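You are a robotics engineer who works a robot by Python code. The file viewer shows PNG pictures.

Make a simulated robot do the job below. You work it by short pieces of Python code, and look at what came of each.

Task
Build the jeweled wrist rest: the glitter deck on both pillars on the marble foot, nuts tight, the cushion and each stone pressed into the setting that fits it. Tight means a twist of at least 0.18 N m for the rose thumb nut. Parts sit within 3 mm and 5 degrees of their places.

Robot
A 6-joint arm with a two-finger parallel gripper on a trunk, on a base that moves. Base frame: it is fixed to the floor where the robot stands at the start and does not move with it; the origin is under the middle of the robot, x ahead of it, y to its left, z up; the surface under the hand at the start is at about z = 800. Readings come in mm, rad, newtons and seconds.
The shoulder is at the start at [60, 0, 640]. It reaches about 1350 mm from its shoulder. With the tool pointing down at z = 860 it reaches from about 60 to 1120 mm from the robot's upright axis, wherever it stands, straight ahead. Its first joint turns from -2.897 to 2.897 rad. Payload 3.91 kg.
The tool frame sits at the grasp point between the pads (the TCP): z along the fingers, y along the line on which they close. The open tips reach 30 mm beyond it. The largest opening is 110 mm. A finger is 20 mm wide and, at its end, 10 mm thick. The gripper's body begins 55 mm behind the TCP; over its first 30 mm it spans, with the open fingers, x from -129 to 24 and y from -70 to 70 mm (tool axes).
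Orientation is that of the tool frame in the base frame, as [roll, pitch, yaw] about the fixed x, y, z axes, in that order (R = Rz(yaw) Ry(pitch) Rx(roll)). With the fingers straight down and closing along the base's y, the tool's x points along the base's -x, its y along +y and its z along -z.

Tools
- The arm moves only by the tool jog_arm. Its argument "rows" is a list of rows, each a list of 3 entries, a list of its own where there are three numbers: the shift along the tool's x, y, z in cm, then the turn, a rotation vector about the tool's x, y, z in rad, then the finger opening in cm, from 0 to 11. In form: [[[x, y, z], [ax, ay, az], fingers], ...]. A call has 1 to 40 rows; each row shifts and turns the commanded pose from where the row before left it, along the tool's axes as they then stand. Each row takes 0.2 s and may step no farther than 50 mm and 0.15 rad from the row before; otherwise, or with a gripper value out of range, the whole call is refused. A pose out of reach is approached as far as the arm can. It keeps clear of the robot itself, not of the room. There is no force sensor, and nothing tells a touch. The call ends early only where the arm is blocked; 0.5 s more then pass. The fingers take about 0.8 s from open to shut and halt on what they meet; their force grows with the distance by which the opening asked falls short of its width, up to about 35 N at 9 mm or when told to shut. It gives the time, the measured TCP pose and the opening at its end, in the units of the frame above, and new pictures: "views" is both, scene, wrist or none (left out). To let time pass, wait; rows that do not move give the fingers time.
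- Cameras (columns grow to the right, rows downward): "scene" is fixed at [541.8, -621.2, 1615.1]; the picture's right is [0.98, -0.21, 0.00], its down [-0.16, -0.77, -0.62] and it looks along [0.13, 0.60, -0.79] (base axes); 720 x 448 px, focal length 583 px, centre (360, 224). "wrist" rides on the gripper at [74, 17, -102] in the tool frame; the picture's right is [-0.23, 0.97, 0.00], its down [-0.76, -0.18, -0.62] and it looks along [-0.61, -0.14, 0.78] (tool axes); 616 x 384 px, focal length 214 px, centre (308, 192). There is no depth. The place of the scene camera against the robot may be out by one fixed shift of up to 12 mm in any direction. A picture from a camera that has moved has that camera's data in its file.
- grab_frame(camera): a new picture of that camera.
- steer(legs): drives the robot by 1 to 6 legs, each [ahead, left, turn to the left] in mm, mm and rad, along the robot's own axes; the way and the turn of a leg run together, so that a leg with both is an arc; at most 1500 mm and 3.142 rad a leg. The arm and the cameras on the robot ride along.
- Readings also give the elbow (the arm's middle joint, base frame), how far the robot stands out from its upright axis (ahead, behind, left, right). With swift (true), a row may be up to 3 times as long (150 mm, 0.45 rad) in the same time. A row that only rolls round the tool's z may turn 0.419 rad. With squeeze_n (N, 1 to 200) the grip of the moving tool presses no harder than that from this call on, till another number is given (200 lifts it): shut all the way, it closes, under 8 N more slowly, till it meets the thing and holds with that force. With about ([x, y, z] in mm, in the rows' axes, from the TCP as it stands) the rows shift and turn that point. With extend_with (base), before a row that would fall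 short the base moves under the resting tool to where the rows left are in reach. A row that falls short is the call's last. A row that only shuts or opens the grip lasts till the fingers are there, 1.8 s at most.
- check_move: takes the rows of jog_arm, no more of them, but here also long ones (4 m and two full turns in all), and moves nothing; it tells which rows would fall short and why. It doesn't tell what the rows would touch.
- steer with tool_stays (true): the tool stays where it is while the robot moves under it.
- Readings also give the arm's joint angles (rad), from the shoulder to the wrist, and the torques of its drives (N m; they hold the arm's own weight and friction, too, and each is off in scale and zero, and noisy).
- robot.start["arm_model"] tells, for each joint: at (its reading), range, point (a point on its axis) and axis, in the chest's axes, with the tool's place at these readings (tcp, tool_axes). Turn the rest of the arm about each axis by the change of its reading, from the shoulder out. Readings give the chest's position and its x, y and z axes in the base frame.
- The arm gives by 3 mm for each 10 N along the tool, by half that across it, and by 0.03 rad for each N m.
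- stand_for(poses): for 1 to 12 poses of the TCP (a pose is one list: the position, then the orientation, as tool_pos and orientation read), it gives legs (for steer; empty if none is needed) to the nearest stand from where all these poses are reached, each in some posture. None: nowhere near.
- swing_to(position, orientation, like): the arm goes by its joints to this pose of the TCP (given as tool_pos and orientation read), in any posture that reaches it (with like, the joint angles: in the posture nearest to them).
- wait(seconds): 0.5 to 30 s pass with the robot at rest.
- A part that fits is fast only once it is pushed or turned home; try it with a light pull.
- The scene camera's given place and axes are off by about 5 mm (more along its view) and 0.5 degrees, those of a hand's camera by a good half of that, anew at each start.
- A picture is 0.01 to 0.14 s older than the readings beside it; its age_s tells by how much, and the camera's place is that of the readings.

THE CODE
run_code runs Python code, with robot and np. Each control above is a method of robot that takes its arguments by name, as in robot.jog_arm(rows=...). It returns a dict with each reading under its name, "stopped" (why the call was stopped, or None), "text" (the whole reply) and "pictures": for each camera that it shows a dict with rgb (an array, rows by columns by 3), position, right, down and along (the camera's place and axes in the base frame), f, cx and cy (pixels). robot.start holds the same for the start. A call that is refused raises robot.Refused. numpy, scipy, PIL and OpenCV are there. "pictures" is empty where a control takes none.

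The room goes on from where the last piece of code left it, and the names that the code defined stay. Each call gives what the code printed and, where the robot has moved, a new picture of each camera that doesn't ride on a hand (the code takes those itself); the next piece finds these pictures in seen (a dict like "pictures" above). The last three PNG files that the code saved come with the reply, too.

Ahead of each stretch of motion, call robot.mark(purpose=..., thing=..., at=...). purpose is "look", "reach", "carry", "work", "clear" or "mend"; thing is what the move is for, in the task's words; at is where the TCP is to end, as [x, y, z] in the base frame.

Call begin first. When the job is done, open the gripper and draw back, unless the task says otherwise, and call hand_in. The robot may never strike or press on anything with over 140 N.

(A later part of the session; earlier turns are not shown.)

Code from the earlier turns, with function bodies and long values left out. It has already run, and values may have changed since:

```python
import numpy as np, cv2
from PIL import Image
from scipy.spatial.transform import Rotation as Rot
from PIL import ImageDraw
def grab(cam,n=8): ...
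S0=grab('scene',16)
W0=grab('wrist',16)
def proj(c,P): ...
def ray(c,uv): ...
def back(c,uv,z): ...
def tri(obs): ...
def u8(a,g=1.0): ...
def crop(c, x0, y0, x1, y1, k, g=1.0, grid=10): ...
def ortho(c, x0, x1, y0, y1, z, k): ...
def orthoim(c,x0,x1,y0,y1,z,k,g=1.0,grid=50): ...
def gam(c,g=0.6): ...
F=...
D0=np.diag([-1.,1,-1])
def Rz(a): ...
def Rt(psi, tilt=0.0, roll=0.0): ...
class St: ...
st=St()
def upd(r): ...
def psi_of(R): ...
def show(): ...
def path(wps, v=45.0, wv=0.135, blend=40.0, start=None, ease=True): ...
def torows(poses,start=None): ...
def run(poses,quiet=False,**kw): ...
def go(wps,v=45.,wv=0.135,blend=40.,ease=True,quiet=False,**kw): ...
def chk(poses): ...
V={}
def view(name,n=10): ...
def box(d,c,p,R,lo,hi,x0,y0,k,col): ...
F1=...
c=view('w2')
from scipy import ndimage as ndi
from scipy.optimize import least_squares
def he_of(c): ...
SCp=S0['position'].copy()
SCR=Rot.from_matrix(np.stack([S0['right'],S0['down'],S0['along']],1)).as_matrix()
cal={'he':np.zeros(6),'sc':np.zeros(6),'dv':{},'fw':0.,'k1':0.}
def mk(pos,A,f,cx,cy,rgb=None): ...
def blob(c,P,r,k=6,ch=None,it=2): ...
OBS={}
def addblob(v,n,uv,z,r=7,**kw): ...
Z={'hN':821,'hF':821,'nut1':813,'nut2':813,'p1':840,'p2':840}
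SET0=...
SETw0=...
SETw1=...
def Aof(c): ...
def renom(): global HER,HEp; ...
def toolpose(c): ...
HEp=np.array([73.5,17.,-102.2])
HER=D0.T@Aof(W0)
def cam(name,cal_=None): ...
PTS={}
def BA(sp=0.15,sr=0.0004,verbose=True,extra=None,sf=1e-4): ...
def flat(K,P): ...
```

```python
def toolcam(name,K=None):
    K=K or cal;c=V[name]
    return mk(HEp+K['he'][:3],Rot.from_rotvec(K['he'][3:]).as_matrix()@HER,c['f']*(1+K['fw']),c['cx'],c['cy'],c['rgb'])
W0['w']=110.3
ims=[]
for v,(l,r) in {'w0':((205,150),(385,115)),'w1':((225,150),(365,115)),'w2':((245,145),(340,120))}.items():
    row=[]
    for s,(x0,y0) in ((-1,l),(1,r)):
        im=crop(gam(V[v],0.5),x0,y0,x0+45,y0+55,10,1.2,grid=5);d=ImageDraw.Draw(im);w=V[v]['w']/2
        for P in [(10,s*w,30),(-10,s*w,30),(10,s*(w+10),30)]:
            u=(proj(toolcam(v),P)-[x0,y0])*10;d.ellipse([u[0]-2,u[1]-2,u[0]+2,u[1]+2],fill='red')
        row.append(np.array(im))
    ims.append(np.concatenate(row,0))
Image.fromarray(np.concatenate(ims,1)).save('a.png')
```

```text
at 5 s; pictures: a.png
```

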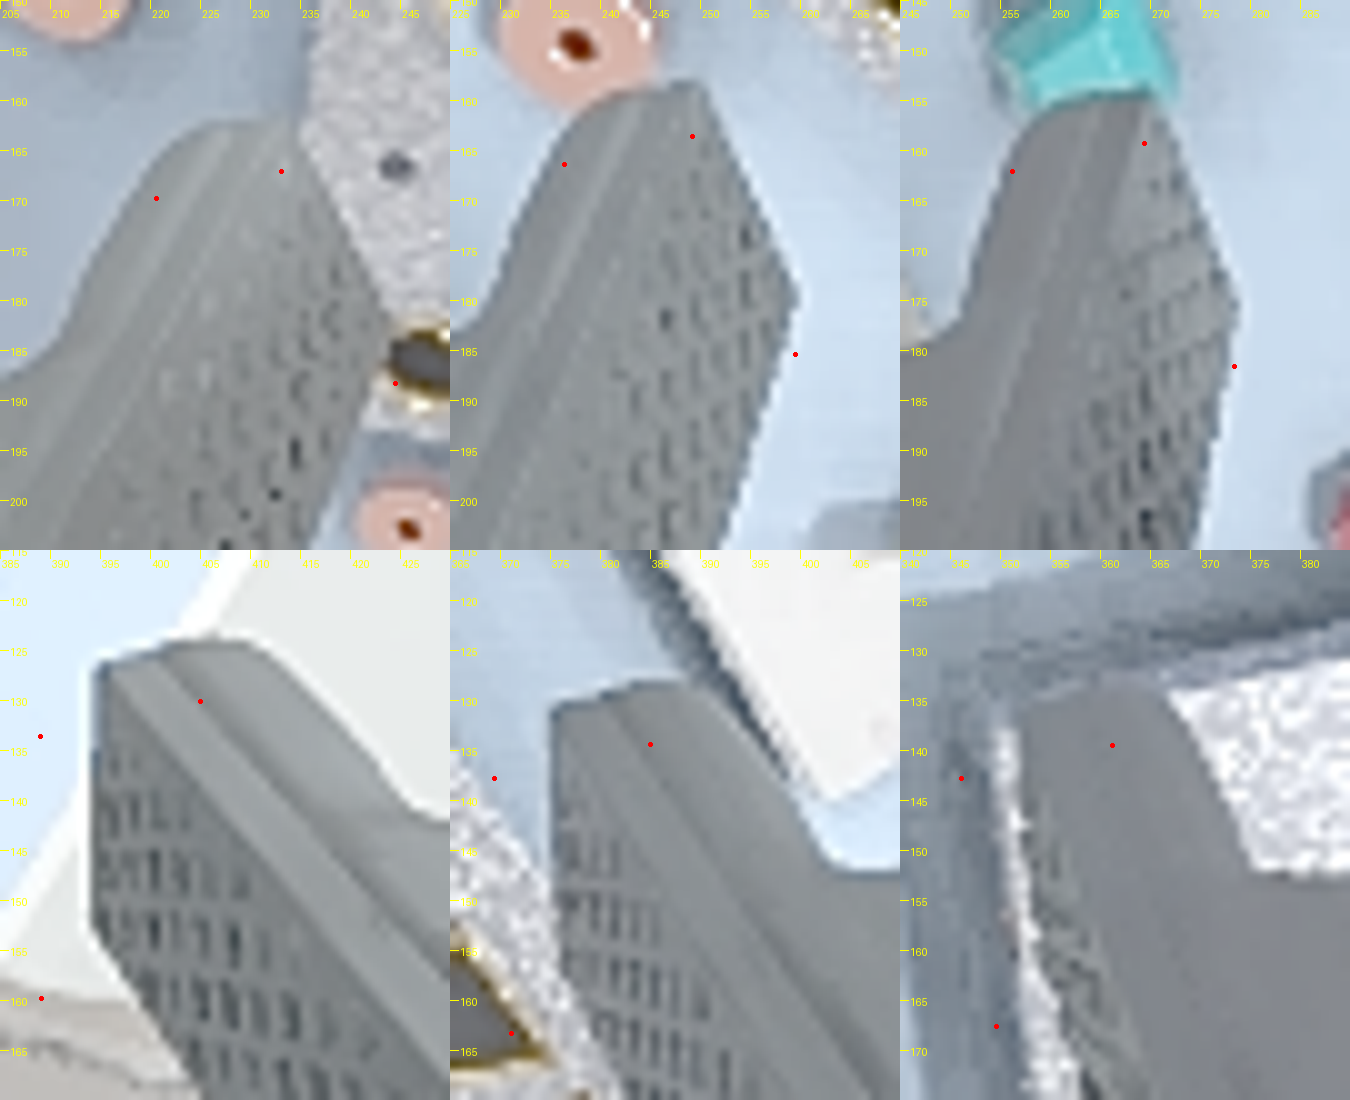

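```python
FO=[('w0',-1,1,(234.3,161.7)),('w0',-1,-1,(244,182.5)),('w0',1,1,(394.2,126.2)),('w0',1,-1,(394,152.8)),
('w1',-1,1,(249.9,157.9)),('w1',-1,-1,(259.9,179.3)),('w1',1,1,(375,130.8)),
('w2',-1,1,(269.8,153.7)),('w2',-1,-1,(279,175.5)),('w2',1,1,(351.5,136.3))]
def fres(K,g): return np.concatenate([proj(toolcam(v,K),(sx*g[0],s*(V[v]['w']/2+g[1]),g[2]))-uv for v,s,sx,uv in FO])
def fing(K,ret=False):
    g=np.array([10,1,30.]);r0=fres(K,g);J=np.stack([fres(K,g+e)-r0 for e in np.eye(3)],1)
    Wt=np.diag([1/0.7,1/2.,1/0.5]);A=np.vstack([J/0.5,Wt]);b=np.concatenate([-r0/0.5,np.zeros(3)])
    d=np.linalg.lstsq(A,b,rcond=None)[0]
    if ret: return g+d,(r0+J@d).round(1)
    return A@d-b
def ex(K,P): return np.concatenate([flat(K,P),fing(K)])
BA(extra=ex);print(fing(cal,True))
for k in ('w0','w1','w2'): print(cam(k)['p']-V[k]['p'],np.degrees(Rot.from_matrix(cam(k)['R']@V[k]['R'].T).as_rotvec()))
```

```text
cost 51.6 dof 104 he [ 1.18 -2.88 -3.92] [0.02 0.   0.02] sd [0.68 0.31 1.15] [0.09 0.1  0.07] sc [-1.4 -6.6 -3.3] [-0.59  0.39  0.12] fw -0.0
dropL [788.71 -62.55 826.23] s0[-0.1 -0.3] w0[-0.   0.1] w1[ 0.1 -0.3] w2[-0.3 -0.1]
dropS [983.27  71.57 825.96] s0[-0.2 -0.2] w0[-0.1 -0. ] w1[-0.2  0.1]
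hF [950.2  108.45 823.93] s0[0.1 0.2] w0[ 0.1 -0.1] w1[ 0.1 -0. ]
hN [ 823.76 -100.57  823.87] s0[0.1 0.1] w0[0.1 0.3] w1[-0.  -0.1] w2[0.1 0. ]
hexL [928.58 -20.94 825.99] s0[-0.  -0.2] w0[0.  0.1] w1[-0.2 -0.1]
hexS [846.39  28.7  825.98] s0[-0.  -0.2] w0[-0.1  0.1] w1[-0.  -0.1]
nut1 [ 770.98 -152.96  815.72] s0[0.  0.1] w0[0.2 0.1] w1[-0.  -0.3] w2[-0.   0.1]
nut2 [ 925.14 -144.    815.68] s0[0. 0.] w0[0.1 0.1] w1[-0.1  0. ] w2[ 0.1 -0. ]
p1 [ 893.44 -201.18  841.56] s0[-0.   0.1] w1[-0. -0.] w2[0.  0.1]
p2 [1018.93  -55.02  841.57] s0[-0.  0.] w1[0. 0.]
rectL [827.45  -1.62 826.13] s0[0.1 0.1] w0[0.1 0.1] w1[ 0.1 -0.1]
rectS [947.34   9.98 826.03] s0[-0.1 -0.1] w0[0.1 0.1] w1[-0.2 -0. ]
rhL [965.84  40.78 826.  ] s0[-0.2  0. ] w0[-0.   0.1] w1[-0.1  0.1]
rhS [808.66 -32.72 826.33] s0[-0.3 -0.3] w0[0. 0.] w1[ 0.1 -0.2] w2[-0.5 -0.1]
roundL [902.   121.36 826.08] s0[-0.   0.1] w0[0.1 0. ]
roundS [ 872.59 -113.28  826.  ] s0[ 0.1 -0.2] w1[-0.1 -0.1]
sqL [891.05 -82.39 826.02] s0[-0.1 -0.1] w0[0.2 0.1] w1[-0.2 -0.1]
sqS [883.55  90.9  826.13] s0[-0.1  0.2] w0[ 0.2 -0. ] w1[-0.1  0.1]
triL [864.65  59.68 826.09] s0[ 0.1 -0. ] w0[-0.  -0.2] w1[-0. -0.]
triS [909.93 -51.58 825.9 ] s0[ 0.3 -0.6] w0[-0.4 -0.1] w1[ 0.  -0.2]
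(array([ 9.71377333,  1.7267662 , 30.08785193]), array([-0.5, -0.3,  0.7, -0.1,  0.1,  0.6, -0.1, -0.1, -0. ,  0.1, -0.2,
        0.1, -0.2,  0.2,  0.3, -0.1, -0.4,  0.2,  0. , -0.3]))
[ 0.15848884  0.09286543 -0.05005463] [-0.02619798  0.03540416  0.05113046]
[ 0.75642214  0.51513452 -0.47333842] [ 0.0530484  -0.05839894  0.07181616]
[0.50729956 0.38509021 1.1312336 ] [-0.08924884  0.09507699  0.01643057]
at 5 s; pictures: none, as the robot has not moved
```

```python
def now():
    c=robot.grab_frame(camera='wrist')['pictures']['wrist'];return toolpose(c)
def grip(g,n=1,**kw): return run([(st.cp.copy(),st.cR.copy(),g)]*n,**kw)
def wv(name,box=(230,70,400,220),k=7,fn='a.png',g=0.7):
    c=view(name);crop(gam(c,g),*box,k,1.1).save(fn);p,R=toolpose(c);print(name,'tool',p.round(2),'psi %.2f'%psi_of(R),'z',R[:,2].round(4),'cmd-p',(st.cp-p).round(2));return c
ps=path([((893.6,-200.8,849.5),Rt(59),42)],v=35)
run(ps+[(ps[-1][0],ps[-1][1],0)])
c=wv('w3')
Image.fromarray(u8(c['rgb'],1.2)).resize((616*2,384*2),Image.BICUBIC).save('b.png')
```

```text
t=6.8 p [ 893.2 -201.4  851.1] psi 59.05 z-axis [ 0.0029  0.0018 -1.    ] w 23.3 cmd-p [ 0.4  0.6 -1.6] dR [-0.1   0.17 -0.05] q [ 0.24  0.47  0.    1.35  0.    1.32 -1.27] tau [ -1.7 -56.   -0.9 -20.5  -0.2  -0.2   0.1] stop None
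w3 tool [ 892.52 -201.64  850.42] psi 59.06 z [ 0.0044  0.0035 -1.    ] cmd-p [ 1.08  0.84 -0.92]
at 7 s; pictures: scene, a.png, b.png
```

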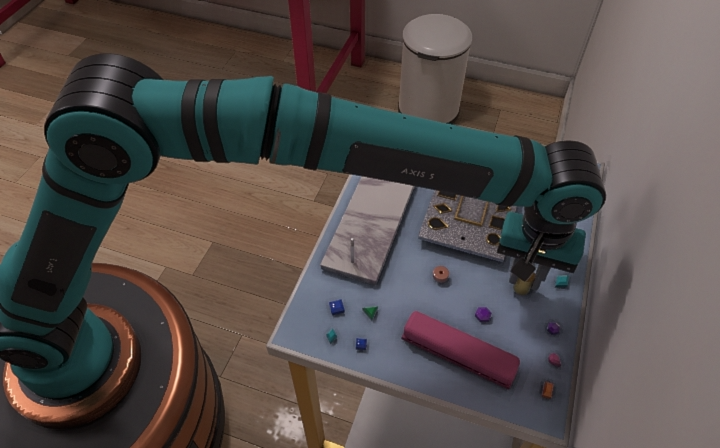

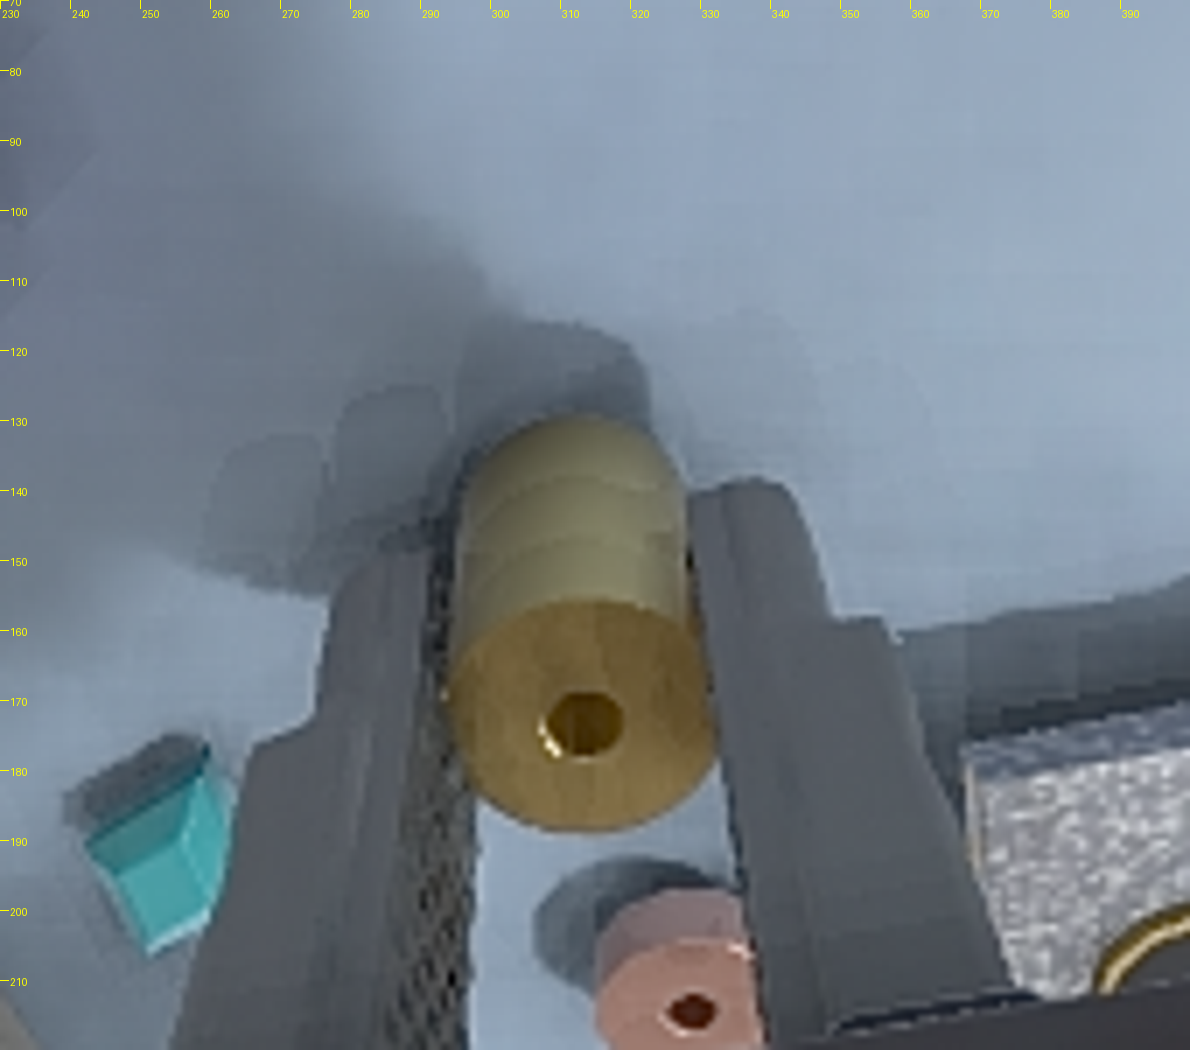

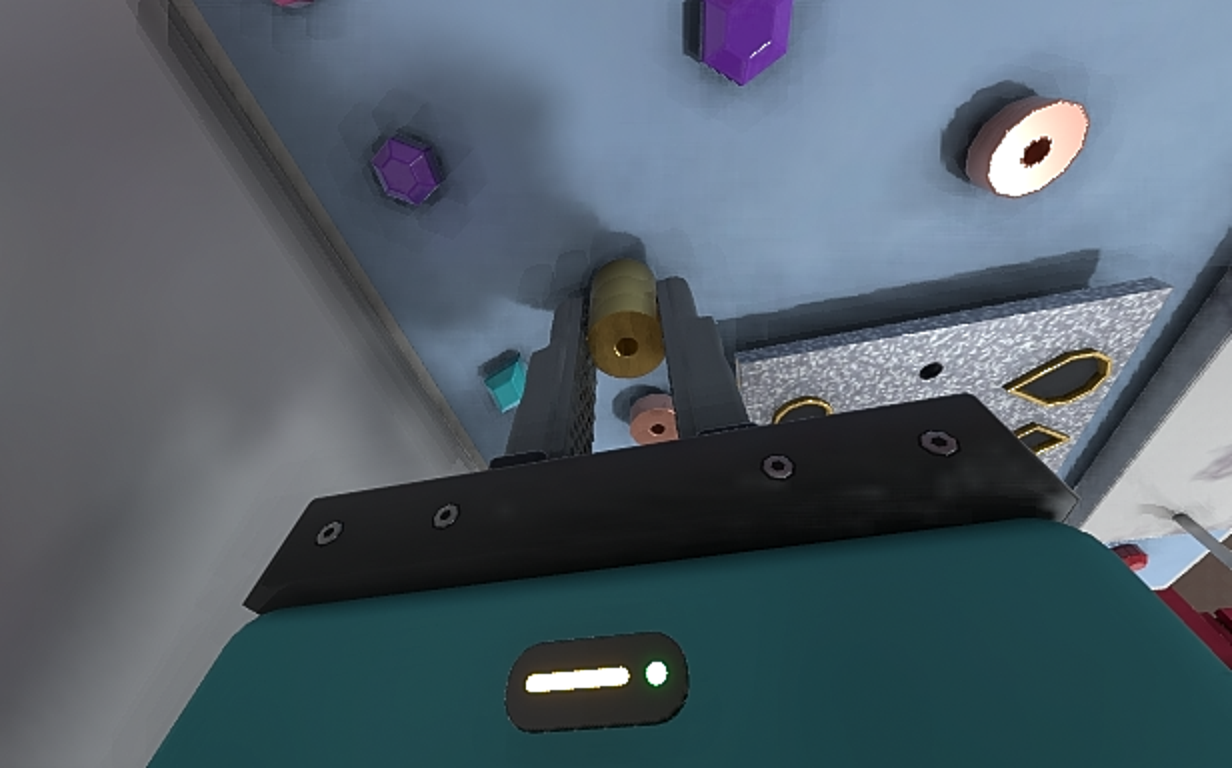

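```python
addblob('w3','nut2',(328.8,214.3),815.7,ch=1);addblob('w3','nut1',(518.5,75.3),815.7,ch=1);addblob('w3','hN',(465.6,185.3),823.9,ch=1)
def edgefit_circle(c,C0,r0,angs,z,ax=2,span=2.5,ret=False):
    # radial edge search in the plane z, robust circle fit
    C=np.array(C0[:2],float);r=r0
    for it in range(3):
        a=np.radians(angs);s=np.arange(-span,span+.01,.1)
        P=np.stack([C[0]+np.cos(a)[:,None]*(r+s),C[1]+np.sin(a)[:,None]*(r+s),np.full((len(a),len(s)),z)],-1)
        uv=proj(c,P).astype(np.float32)-.5;I=cv2.remap(c['rgb'].astype(np.float32),uv[...,0],uv[...,1],cv2.INTER_CUBIC)
        G=np.linalg.norm(ndi.gaussian_filter1d(np.sqrt(np.clip(I,0,None)),3,axis=1,order=1,mode='nearest'),axis=2)
        j=G[:,2:-2].argmax(1)+2;E=P[np.arange(len(a)),j,:2]
        f=least_squares(lambda x:np.hypot(*(E-x[:2]).T)-x[2],[*C,r],loss='cauchy',f_scale=.2);C=f.x[:2];r=f.x[2];span=max(1.2,span*.6)
    return np.array([*C,z]),r,np.median(np.abs(f.fun))
c=cam('w3');print(blob(c,back(c,(313.5,173.2),841.6),6,ch=1))
C,r,e=edgefit_circle(c,(893,-201),13,np.arange(0,360,5),841.6);print(C,r,e,c['R'].T@(C-c['p']))
for v,n,uv,z in [('w2','p1',(306,125.6),841.6),('w1','p1',(195.2,133),841.6),('w2','nut2',(320.6,169),815.7),('w2','nut1',(445.3,57.3),815.7),('w3','nut1',(518.5,75.3),815.7),('w1','nut1',(246.6,47),815.7)]:
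    c=cam(v);C,r,e=edgefit_circle(c,back(c,uv,z),13,np.arange(0,360,5),z);print(v,n,C.round(2),round(r,2),round(e,2),back(c,OBS[(v,n)][0],z).round(2))
OBS[('s0','sN')]=(np.array([352.1,238.6]),.6);OBS[('w0','sN')]=(np.array([177.8,73.8]),.8)
OBS[('s0','sNb')]=(np.array([352.5,262.]),.5);OBS[('w0','sNb')]=(np.array([195.,67.]),.5)
for n in ('fNL','fNR','fFR','fFL'):
    OBS[('s0',n)]=(np.array(F[n][0],float),.6);OBS[('w0',n)]=(np.array(F[n][1],float),.5)
OBS[('w1','fFR')]=(np.array(F1['fFR']),.5)
OBS[('s0','sFb')]=(np.array([396.7,159.]),.5);OBS[('w0','sFb')]=(np.array([336.5,115.]),.5)
BA(extra=ex)
```

```text
w3 nut2 [329.04 214.61] [ 924.8 -145.5  815.7] d 6.0
w3 nut1 [518.17  76.06] [ 770.9 -154.8  815.7] d 7.3
w3 hN [465.46 185.61] [ 823.7 -102.6  823.9] d 8.0
(array([313.68386195, 173.33968236]), array([ 892.30302965, -201.48888349,  841.6       ]), np.float64(6.796344698570047))
[ 892.48925931 -201.58409015  841.6       ] 12.930482103524914 0.1634885809218538 [8.64542959e-03 7.20958142e-02 8.81965390e+00]
w2 p1 [ 893.52 -201.29  841.6 ] 13.01 0.12 [ 893.38 -201.25  841.6 ]
w1 p1 [ 893.18 -200.92  841.6 ] 13.06 0.21 [ 893.46 -201.11  841.6 ]
w2 nut2 [ 925.26 -144.13  815.7 ] 12.86 0.15 [ 925.22 -144.09  815.7 ]
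w2 nut1 [ 770.98 -153.14  815.7 ] 12.29 0.13 [ 770.93 -153.05  815.7 ]
w3 nut1 [ 770.93 -154.85  815.7 ] 12.12 0.11 [ 770.92 -154.83  815.7 ]
w1 nut1 [ 771.32 -153.03  815.7 ] 12.85 0.2 [ 771.29 -152.86  815.7 ]
cost 75.6 dof 119 he [ 0.78 -2.75 -4.44] [ 0.08  0.24 -0.03] sd [0.64 0.29 1.1 ] [0.08 0.08 0.07] sc [-1.9 -7.2 -1.6] [-0.71  0.37  0.22] fw -0.0
dropL [788.17 -62.97 825.26] s0[-0.1 -0.4] w0[0. 0.] w1[ 0.1 -0.3] w2[-0.4 -0.1]
dropS [982.67  71.49 824.92] s0[-0.2 -0.2] w0[-0.1  0.1] w1[-0.2  0.1]
fFL [730.69 149.28 816.23] s0[ 0.1 -0. ] w0[-0.  -0.1]
fFR [813.38  99.55 815.08] s0[0.1 0.3] w0[-0.   0.1] w1[ 0.2 -0. ]
fNL [581.83 -99.09 816.83] s0[ 0.3 -0. ] w0[-0.  -0.1]
fNR [ 662.87 -148.71  817.04] s0[-0.2  0. ] w0[0.  0.1]
hF [949.48 108.36 822.88] s0[0.1 0.2] w0[0. 0.] w1[ 0.2 -0. ]
hN [ 823.38 -101.05  822.83] s0[0.1 0.1] w0[0.2 0.3] w1[ 0.  -0.1] w2[-0.  -0.1] w3[0.1 0.1]
hexL [928.2  -21.14 824.96] s0[-0.1 -0.2] w0[0.1 0.2] w1[-0.1 -0.2]
hexS [845.81  28.5  824.95] s0[-0.  -0.2] w0[-0.1  0.1] w1[-0.  -0.1]
nut1 [ 770.34 -153.79  814.93] s0[-0.   0.2] w0[0.1 0.1] w1[-0.  -0.5] w2[-0.1 -0.2] w3[0.  0.3]
nut2 [ 925.1  -144.55  814.87] s0[0.1 0.1] w0[0.1 0.3] w1[-0.1  0.1] w2[ 0. -0.] w3[ 0.2 -0. ]
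p1 [ 893.34 -201.76  841.07] s0[0. 0.] w1[ 0. -0.] w2[-0.  0.]
p2 [1018.49  -55.3   841.05] s0[-0.1  0. ] w1[-0.   0.1]
rectL [826.91  -1.89 825.09] s0[0.2 0.1] w0[0.1 0.1] w1[ 0.1 -0.2]
rectS [946.9    9.84 825.  ] s0[-0.2 -0. ] w0[0.1 0.2] w1[-0.1 -0.1]
rhL [965.32  40.68 824.97] s0[-0.2  0.1] w0[-0.   0.2] w1[-0.   0.1]
rhS [808.15 -33.06 825.31] s0[-0.2 -0.3] w0[0.1 0. ] w1[ 0.1 -0.3] w2[-0.5 -0.1]
roundL [901.22 121.27 825.04] s0[-0.  0.] w0[0. 0.]
roundS [ 872.39 -113.74  825.  ] s0[ 0.1 -0.2] w1[-0.  -0.1]
sFb [760.23 104.04 818.76] s0[ 0.1 -0. ] w0[-0.  -0.1]
sN [ 633.82 -103.37  879.72] s0[-0.2  0. ] w0[0.  0.2]
sNb [ 633.43 -105.64  817.79] s0[ 0. -0.] w0[-0. -0.]
sqL [890.78 -82.75 825.01] s0[-0.1 -0.1] w0[0.2 0.2] w1[-0.1 -0.1]
sqS [882.87  90.78 825.09] s0[-0.1  0.1] w0[0.2 0. ] w1[-0.1  0. ]
triL [864.03  59.52 825.05] s0[ 0.1 -0.1] w0[-0.  -0.2] w1[-0.  -0.1]
triS [909.61 -51.86 824.87] s0[ 0.3 -0.6] w0[-0.4 -0. ] w1[ 0.1 -0.3]
at 7 s; pictures: none, as the robot has not moved
```

```python
robot.mark(purpose='carry',thing='pillar',at=[633.5,-104.5,864])
go([((890,-200,905),None,0),((720,-137,953),None,0),((634.2,-104,951),None,0)])
c=wv('w4',(250,40,390,200),8)
Image.fromarray(u8(c['rgb'],1.2)).resize((616*2,384*2),Image.BICUBIC).save('b.png')
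```

```text
t=9.2 p [ 633.  -107.   953.1] psi 59.05 z-axis [-0.0029  0.0041 -1.    ] w 23.3 cmd-p [ 1.2  3.  -2.1] dR [-0.23 -0.17 -0.05] q [ 0.18 -0.02  0.    1.81  0.    1.35 -1.22] tau [ -0.  -26.5  -1.8 -20.6  -0.2   0.1   0. ] stop None
w4 tool [ 633.8  -106.39  951.68] psi 59.08 z [-0.0025  0.0039 -1.    ] cmd-p [ 0.4   2.39 -0.68]
at 9 s; pictures: scene, a.png, b.png
```

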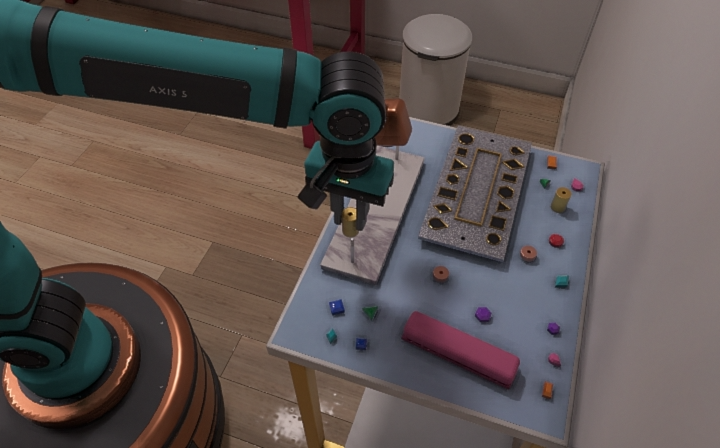

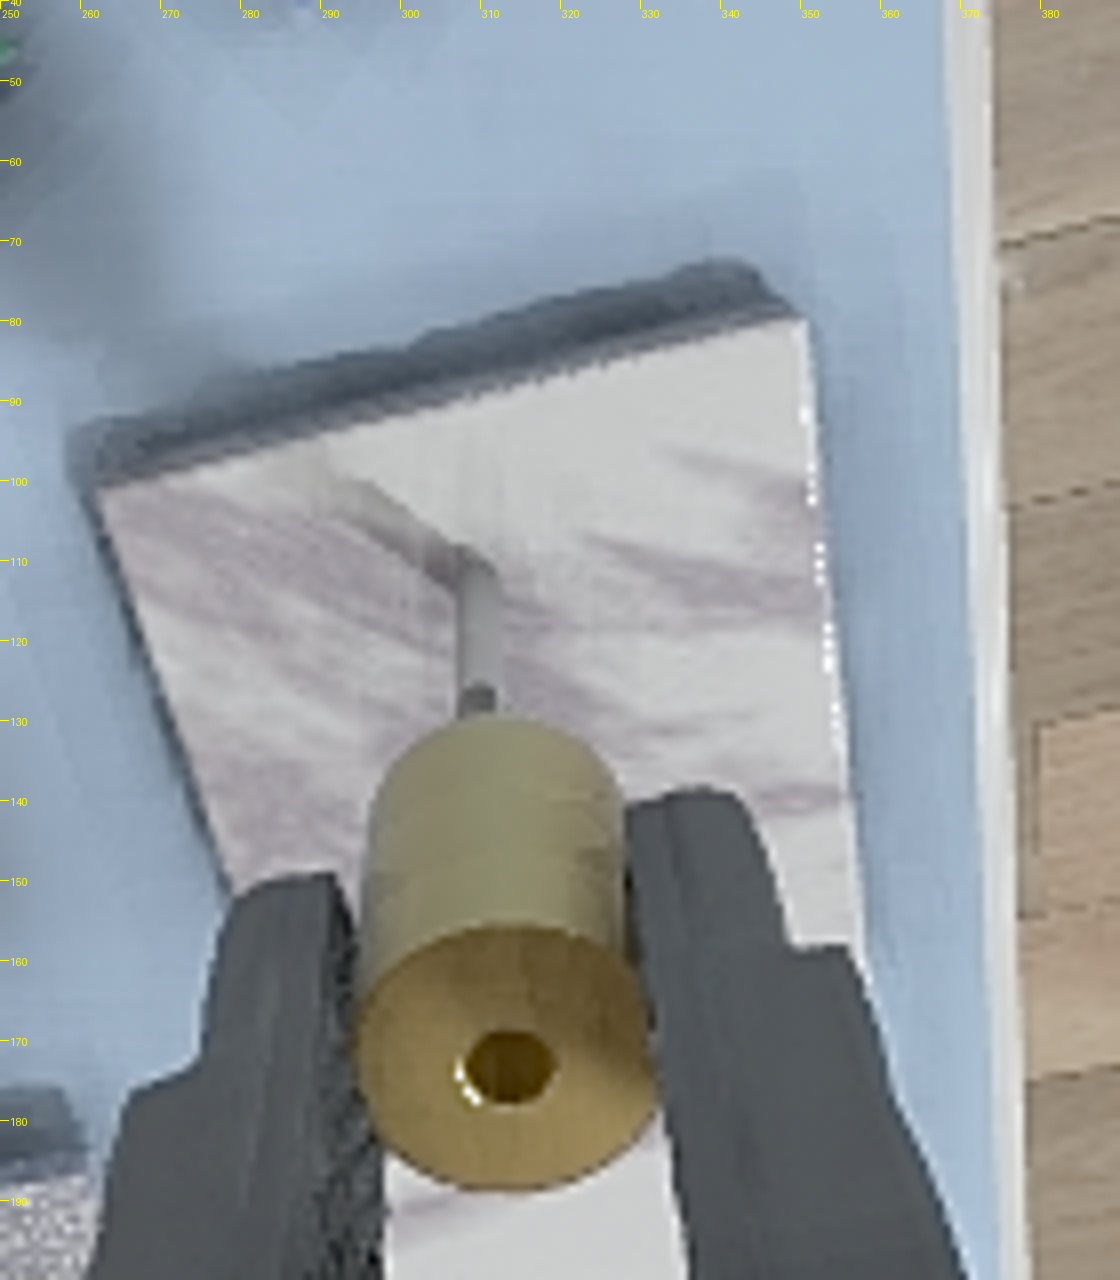

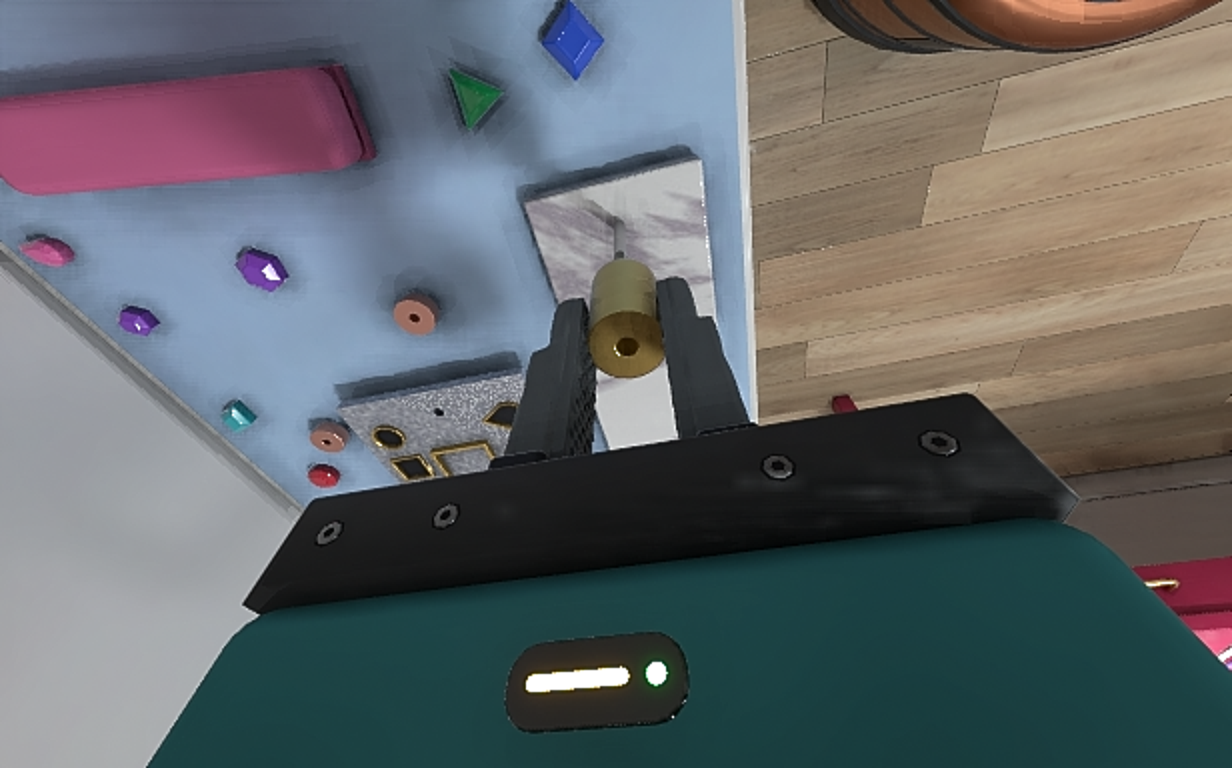

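```python
addblob('w4','nut1',(207.3,159),815,ch=1);addblob('w4','nut2',(163.3,220.3),815,ch=1);addblob('w4','hN',(219.4,206),823,ch=1)
OBS[('w4','fNL')]=(np.array([351.,79.5]),.4);OBS[('w4','fNR')]=(np.array([262.3,101.2]),.4)
OBS[('w4','sN')]=(np.array([309.8,127.4]),.3);OBS[('w4','sNb')]=(np.array([309.8,110.8]),.5)
def ex2(K,P):
    zs=np.array([P[n][2] for n in ('fNL','fNR','fFL','fFR','sNb','sFb')])
    r=[ex(K,P),(zs-zs.mean())/.3,(P['sN'][:2]-P['sNb'][:2])/.1]
    if 'sF' in P:r+=[(P['sF'][:2]-P['sFb'][:2])/.1,[(P['sF'][2]-P['sN'][2])/.1]]
    return np.concatenate(r)
BA(extra=ex2,verbose=False)
def rep(*ns):
    for n in ns: print(n,PTS[n].round(2),' '.join('%s%s'%(v,(proj(cam(v),PTS[n])-OBS[(v,m)][0]).round(1)) for v,m in OBS if m==n))
rep('sN','sNb','sFb','fNL','fNR','fFL','fFR','hN','hF','nut1','nut2','p2')
def overlay(name,box,k,lines,g=0.7,gain=1.1,c=None):
    c=c or cam(name);im=crop(gam(c,g),*box,k,gain,grid=5 if k>=10 else 10);d=ImageDraw.Draw(im)
    for L in lines:
        U=(proj(c,np.array(L))-box[:2])*k;d.line([tuple(u) for u in U],fill='red')
    return im
def circ(C,r,n=40): 
    a=np.linspace(0,2*np.pi,n);return np.array(C)+np.stack([r*np.cos(a),r*np.sin(a),0*a],1)
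s=PTS['sN'];zf=PTS['sNb'][2]
c=cam('w4');R=c['R'];p=c['p']
L=[circ(s,2),circ((s[0],s[1],zf),3),circ((s[0],s[1],s[2]-4),3),p+circ((0,0,9.3),13)@R.T,p+circ((0,0,49.3),13)@R.T]
overlay('w4',(285,100,340,195),12,L).save('a.png')
overlay('s0',(340,230,365,270),20,L[:3]).save('b.png')
print(p,R[:,2],np.linalg.norm(PTS['hN']-PTS['hF']),np.linalg.norm(PTS['sNb']-PTS['sFb']))
```

```text
w4 nut1 [207.28 159.07] [ 772.3 -154.6  815. ] d 6.0
w4 nut2 [163.45 221.11] [ 926.5 -145.3  815. ] d 5.3
w4 hN [219.45 206.19] [ 824.7 -101.7  823. ] d 6.9
cost 137.4 dof 141 he [-0.73 -3.12 -2.13] [ 0.06  0.3  -0.09] sd [0.45 0.23 0.83] [0.06 0.07 0.05] sc [-0.6 -6.4 -8.2] [-0.62  0.22  0.34] fw -0.0
sN [ 634.81 -106.91  866.77] s0[-0.1  5.8] w0[ 1.4 -0.9] w4[0.2 0.6]
sNb [ 634.82 -106.87  815.4 ] s0[-0.1  0.7] w0[-0.5  0.2] w4[-0.3 -0.7]
sFb [761.59 104.3  815.36] s0[0.2 0.2] w0[ 0.2 -0.2]
fNL [583.56 -99.45 815.29] s0[ 0.1 -0.2] w0[-0.1  0.2] w4[ 0.1 -0. ]
fNR [ 664.6  -148.82  815.33] s0[-0.1  0. ] w0[0.  0.4] w4[ 0.1 -0.1]
fFL [731.37 148.61 815.3 ] s0[-0.  -0.4] w0[-0.2 -0. ]
fFR [813.49  98.57 815.27] s0[-0.  -0.2] w0[-0.4  0.3] w1[ 0.3 -0. ]
hN [ 824.31 -100.71  821.17] s0[0.1 0. ] w0[0.2 0.3] w1[-0.1 -0.1] w2[-0.  -0.1] w3[0.1 0.1] w4[ 0.  -0.1]
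hF [949.72 108.37 821.22] s0[0.1 0.2] w0[ 0. -0.] w1[ 0.2 -0. ]
nut1 [ 771.6  -153.41  813.49] s0[-0.  0.] w0[0.1 0.2] w1[-0.2 -0.3] w2[-0.2 -0.2] w3[0.  0.3] w4[ 0.3 -0.2]
nut2 [ 925.59 -143.98  813.36] s0[0.  0.1] w0[0.  0.3] w1[-0.2  0. ] w2[ 0. -0.] w3[0.2 0.1] w4[-0.  0.]
p2 [1018.6   -54.73  839.47] s0[-0.1  0.1] w1[0.  0.1]
[ 633.67217914 -106.30453019  951.59948572] [-0.00275378  0.00392835 -0.99998849] 243.80544070208714 246.29528278845825
at 9 s; pictures: a.png, b.png
```

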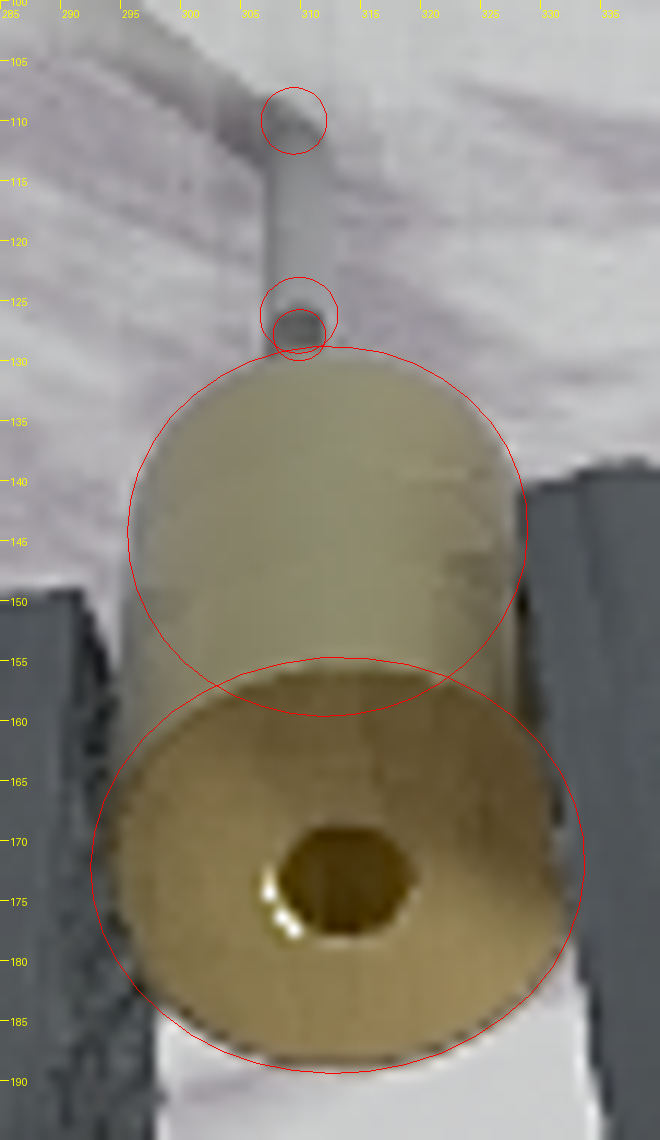

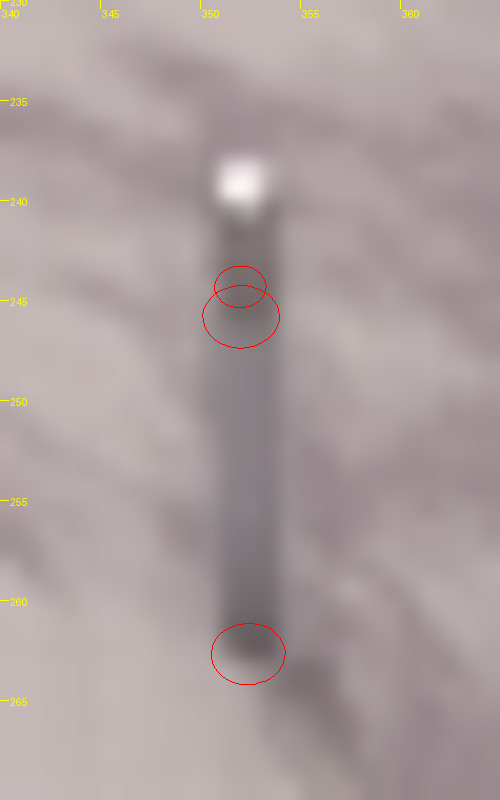

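```python
del OBS[('w4','sN')]
OBS[('s0','sN')]=(np.array([352.0,239.0]),.4)
OBS[('w4','sNt')]=(np.array([309.8,126.5]),.5);OBS[('s0','sNt')]=(np.array([352.1,245.]),1.)
OBS[('w4','sNb')]=(np.array([309.6,110.6]),.4);OBS[('s0','sNb')]=(np.array([352.4,261.8]),.4)
def ex3(K,P):
    cen=(P['fNL']+P['fNR']+P['fFL']+P['fFR'])/4
    return np.concatenate([ex2(K,P),(P['sNt'][:2]-P['sNb'][:2])/.1,[(np.linalg.norm(P['hN']-P['hF'])-np.linalg.norm(P['sNb']-P['sFb']))/.1],((P['sNb']+P['sFb'])/2-cen)[:2]/.3])
BA(extra=ex3,verbose=False)
rep('sN','sNt','sNb','sFb','fNL','fNR','fFL','fFR','hN','hF','nut1','nut2','p2')
s=PTS['sN'];zf=PTS['sNb'][2]
c=cam('w4');R=c['R'];p=c['p']
tc=toolcam('w4')
for z in (9.5,10,10.5):print(edgefit_circle(tc,(0,0),13,np.arange(0,360,5),z))
for z in (48,49,50):print(edgefit_circle(tc,(0,0),13,np.arange(-50,51,4),z))
L=[circ(s,2),circ((s[0],s[1],zf),2.5),circ((s[0],s[1],s[2]-14),2.5),p+circ((0,0,10),13)@R.T,p+circ((0,0,49.3),13)@R.T]
overlay('w4',(285,100,340,195),12,L).save('a.png')
crop(gam(V['w4'],.8),298,102,322,134,30,1.1,grid=2).save('b.png')
print(p,R[:,2],np.linalg.norm(PTS['hN']-PTS['hF']),np.linalg.norm(PTS['sNb']-PTS['sFb']))
```

```text
cost 109.5 dof 145 he [-0.75 -3.14 -1.93] [ 0.06  0.27 -0.09] sd [0.45 0.23 0.83] [0.06 0.07 0.05] sc [-0.8 -6.3 -9. ] [-0.6   0.2   0.32] fw -0.0
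sN [ 635.47 -105.35  877.91] s0[0.  0.3] w0[-1.3  0.7]
sNt [ 635.49 -105.39  859.9 ] w4[0.6 0.2] s0[0.1 1.1]
sNb [ 635.48 -105.38  815.21] s0[0.1 0.2] w0[0.5 0.2] w4[0.4 0.8]
sFb [761.24 103.94 815.32] s0[-0.1  0.4] w0[-0.1 -0.4]
fNL [583.7  -99.43 815.22] s0[ 0.1 -0.1] w0[-0.2  0.1] w4[ 0.  -0.1]
fNR [ 664.7  -148.79  815.24] s0[-0.2  0.1] w0[-0.   0.3] w4[ 0.  -0.1]
fFL [731.5  148.14 815.24] s0[-0.  -0.2] w0[-0.4  0. ]
fFR [813.61  98.28 815.22] s0[-0. -0.] w0[-0.5  0.3] w1[ 0.2 -0.1]
hN [ 824.4  -100.66  821.06] s0[0.  0.1] w0[0.2 0.2] w1[-0.1 -0.2] w2[-0.  -0.1] w3[0.1 0.1] w4[-0.  -0.1]
hF [950.12 108.65 821.05] s0[0.2 0.2] w0[ 0.2 -0. ] w1[0.2 0.1]
nut1 [ 771.72 -153.32  813.38] s0[-0.  0.] w0[0.2 0.1] w1[-0.2 -0.4] w2[-0.2 -0.2] w3[0.  0.3] w4[ 0.2 -0.2]
nut2 [ 925.68 -143.9   813.25] s0[0.  0.1] w0[0.  0.2] w1[-0.1  0. ] w2[ 0. -0.] w3[0.1 0.1] w4[-0.  0.]
p2 [1018.71  -54.7   839.4 ] s0[-0.1  0.1] w1[0.  0.1]
(array([-0.40726692,  0.35148277,  9.5       ]), np.float64(12.655161348054742), np.float64(0.1832703384947445))
(array([-0.72995835,  0.30427791, 10.        ]), np.float64(12.718609841824021), np.float64(0.20000908991609112))
(array([-1.05143567,  0.2255465 , 10.5       ]), np.float64(12.771968004691825), np.float64(0.17418088682074373))
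(array([ 0.65301281, -0.06536597, 48.        ]), np.float64(12.440382232923387), np.float64(0.09524278012317122))
(array([ 0.31499682, -0.16960127, 49.        ]), np.float64(12.406695129787296), np.float64(0.08989880024636854))
(array([-0.31946737, -0.25411655, 50.        ]), np.float64(12.63892244974456), np.float64(0.09003396780577866))
[ 633.6635578  -106.28941436  951.60761202] [-0.0027264   0.00396404 -0.99998843] 244.16659251097693 244.18997848072866
at 9 s; pictures: a.png, b.png
```

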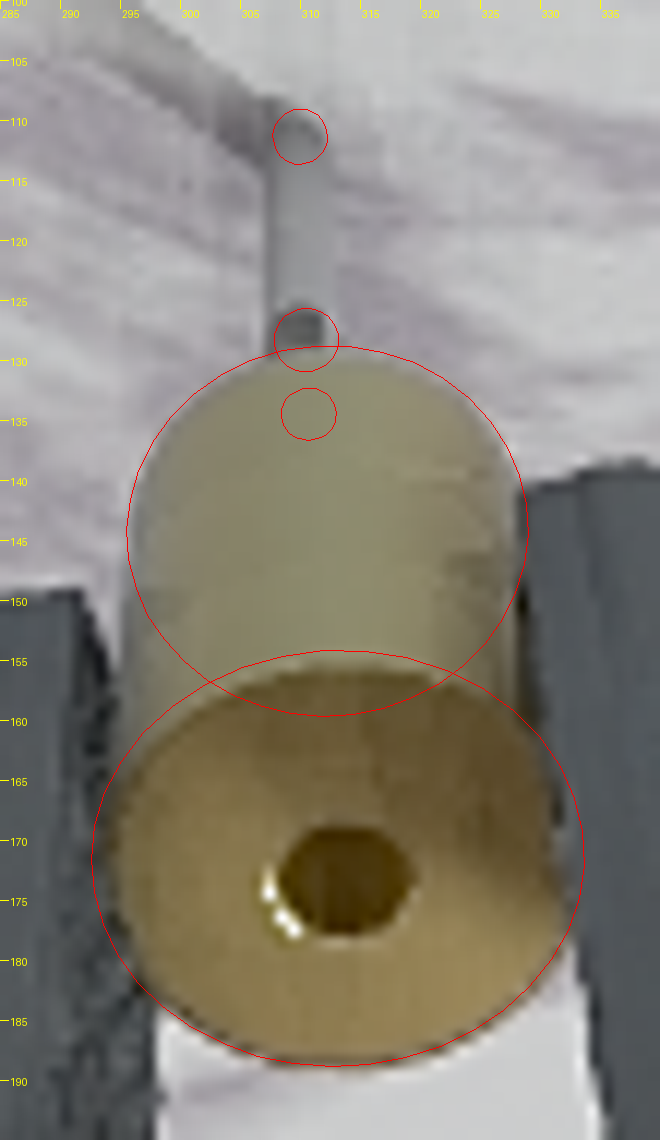

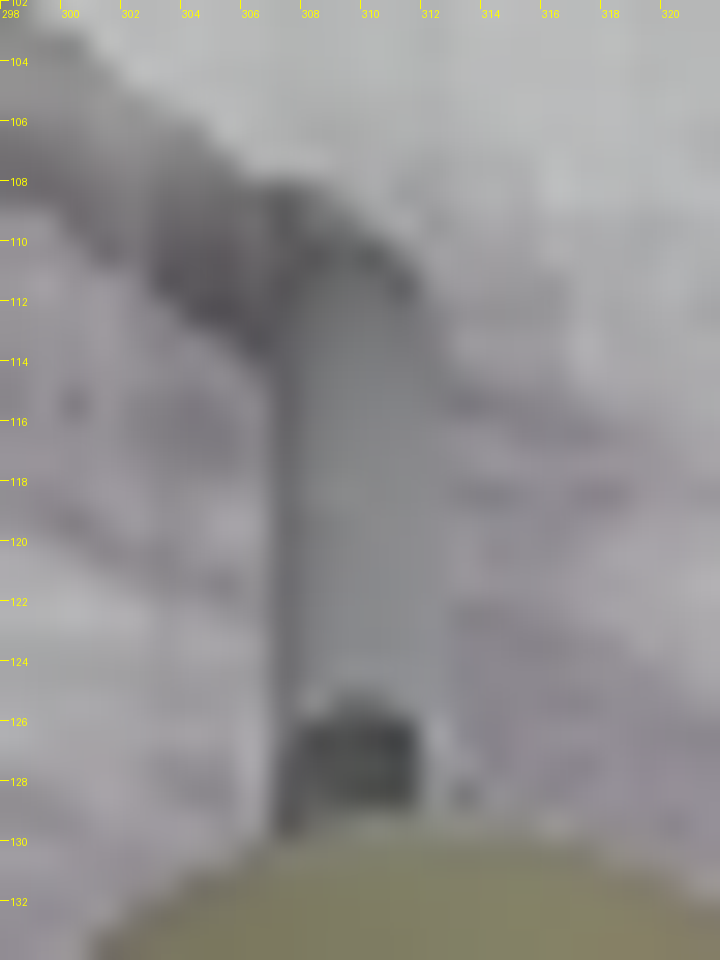

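```python
def corr(pt,Rt_=None):
    # commanded pose that should bring the measured pose to the target
    p,R=now();cp=st.cp+(np.array(pt,float)-p)
    cR=st.cR if Rt_ is None else Rt_@R.T@st.cR
    return cp,cR
cp,cR=corr((635.3,-105.8,932))
go([(cp,cR,0)],v=20)
c=wv('w5',(285,100,340,195),12)
```

```text
t=10.3 p [ 634.9 -104.6  933.6] psi 59.05 z-axis [-0.0012  0.003  -1.    ] w 23.3 cmd-p [ 0.8   1.19 -2.28] dR [-0.17 -0.07 -0.05] q [ 0.18 -0.01  0.    1.84  0.    1.32 -1.21] tau [ -0.2 -26.7  -1.2 -20.6  -0.2   0.    0.1] stop None
w5 tool [ 635.11 -102.78  931.44] psi 59.09 z [-0.0013  0.0038 -1.    ] cmd-p [ 0.59 -0.63 -0.12]
at 10 s; pictures: scene, a.png
```

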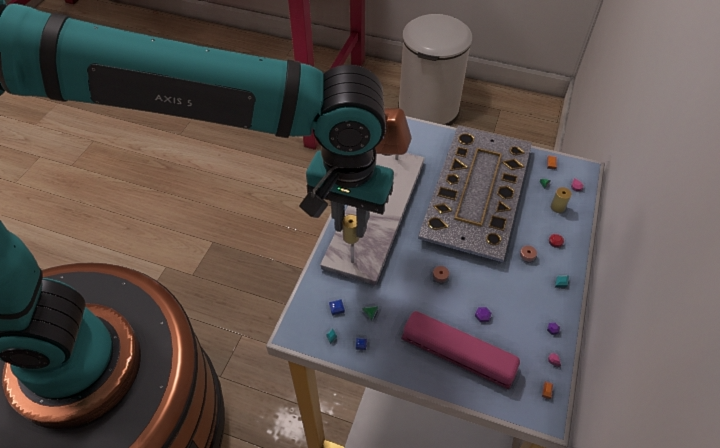

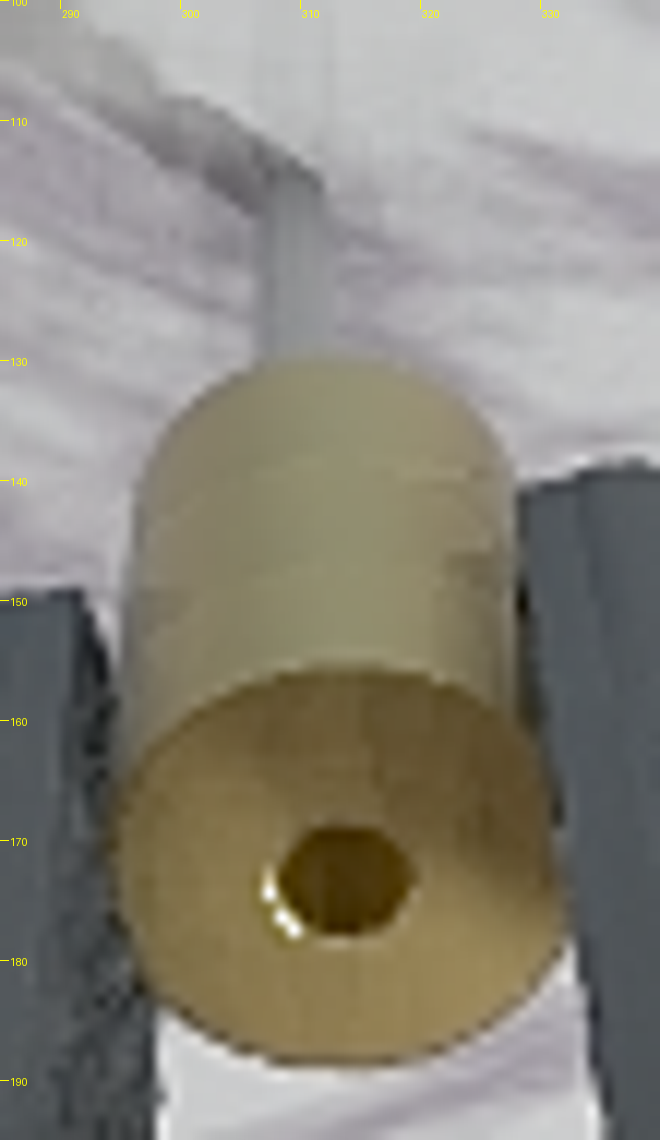

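```python
c=cam('w5')
for n in ('nut1','nut2','hN'):
    u,P,d=blob(c,PTS[n],7,ch=1);print(n,(P-PTS[n]).round(2))
print(now()[0])
r=robot.wait(seconds=0.5);upd(r);show();print(now()[0])
def reg(a,b,x0,x1,y0,y1,z,k=3):
    A=ortho(cam(a),x0,x1,y0,y1,z,k).mean(2);B=ortho(cam(b),x0,x1,y0,y1,z,k).mean(2)
    f=lambda I:(ndi.gaussian_filter(I,1.5)-ndi.gaussian_filter(I,12)).astype(np.float32)
    M=np.eye(2,3,dtype=np.float32);cc,M=cv2.findTransformECC(f(A),f(B),M,cv2.MOTION_TRANSLATION)
    return cc,M[0,2]/k,-M[1,2]/k
print(reg('w4','w5',645,690,-150,-105,815.2),reg('w4','w5',580,620,-115,-80,815.2))
print(reg('w0','w5',645,690,-150,-105,815.2),reg('w0','w4',645,690,-150,-105,815.2))
```

```text
nut1 [0.81 1.61 0.  ]
nut2 [0.26 1.75 0.  ]
hN [0.47 1.48 0.  ]
[ 635.11195132 -102.77910924  931.44302447]
t=10.8 p [ 634.9 -104.8  933.4] psi 59.05 z-axis [-0.0012  0.003  -1.    ] w 23.3 cmd-p [ 0.8   1.39 -2.08] dR [-0.17 -0.07 -0.05] q [ 0.18 -0.01  0.    1.84  0.    1.32 -1.21] tau [ -1.2 -26.5  -0.3 -20.9  -0.1  -0.    0.1] stop None
[ 635.00397932 -102.98066385  931.23811292]
(0.9471229352837371, np.float32(0.15001553), np.float32(1.3503093)) (0.9762630431327327, np.float32(0.3366764), np.float32(1.3284822))
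(0.774841979311336, np.float32(0.87948304), np.float32(1.3195697)) (0.7751835268233807, np.float32(0.7394658), np.float32(0.07805204))
at 11 s; pictures: scene
```

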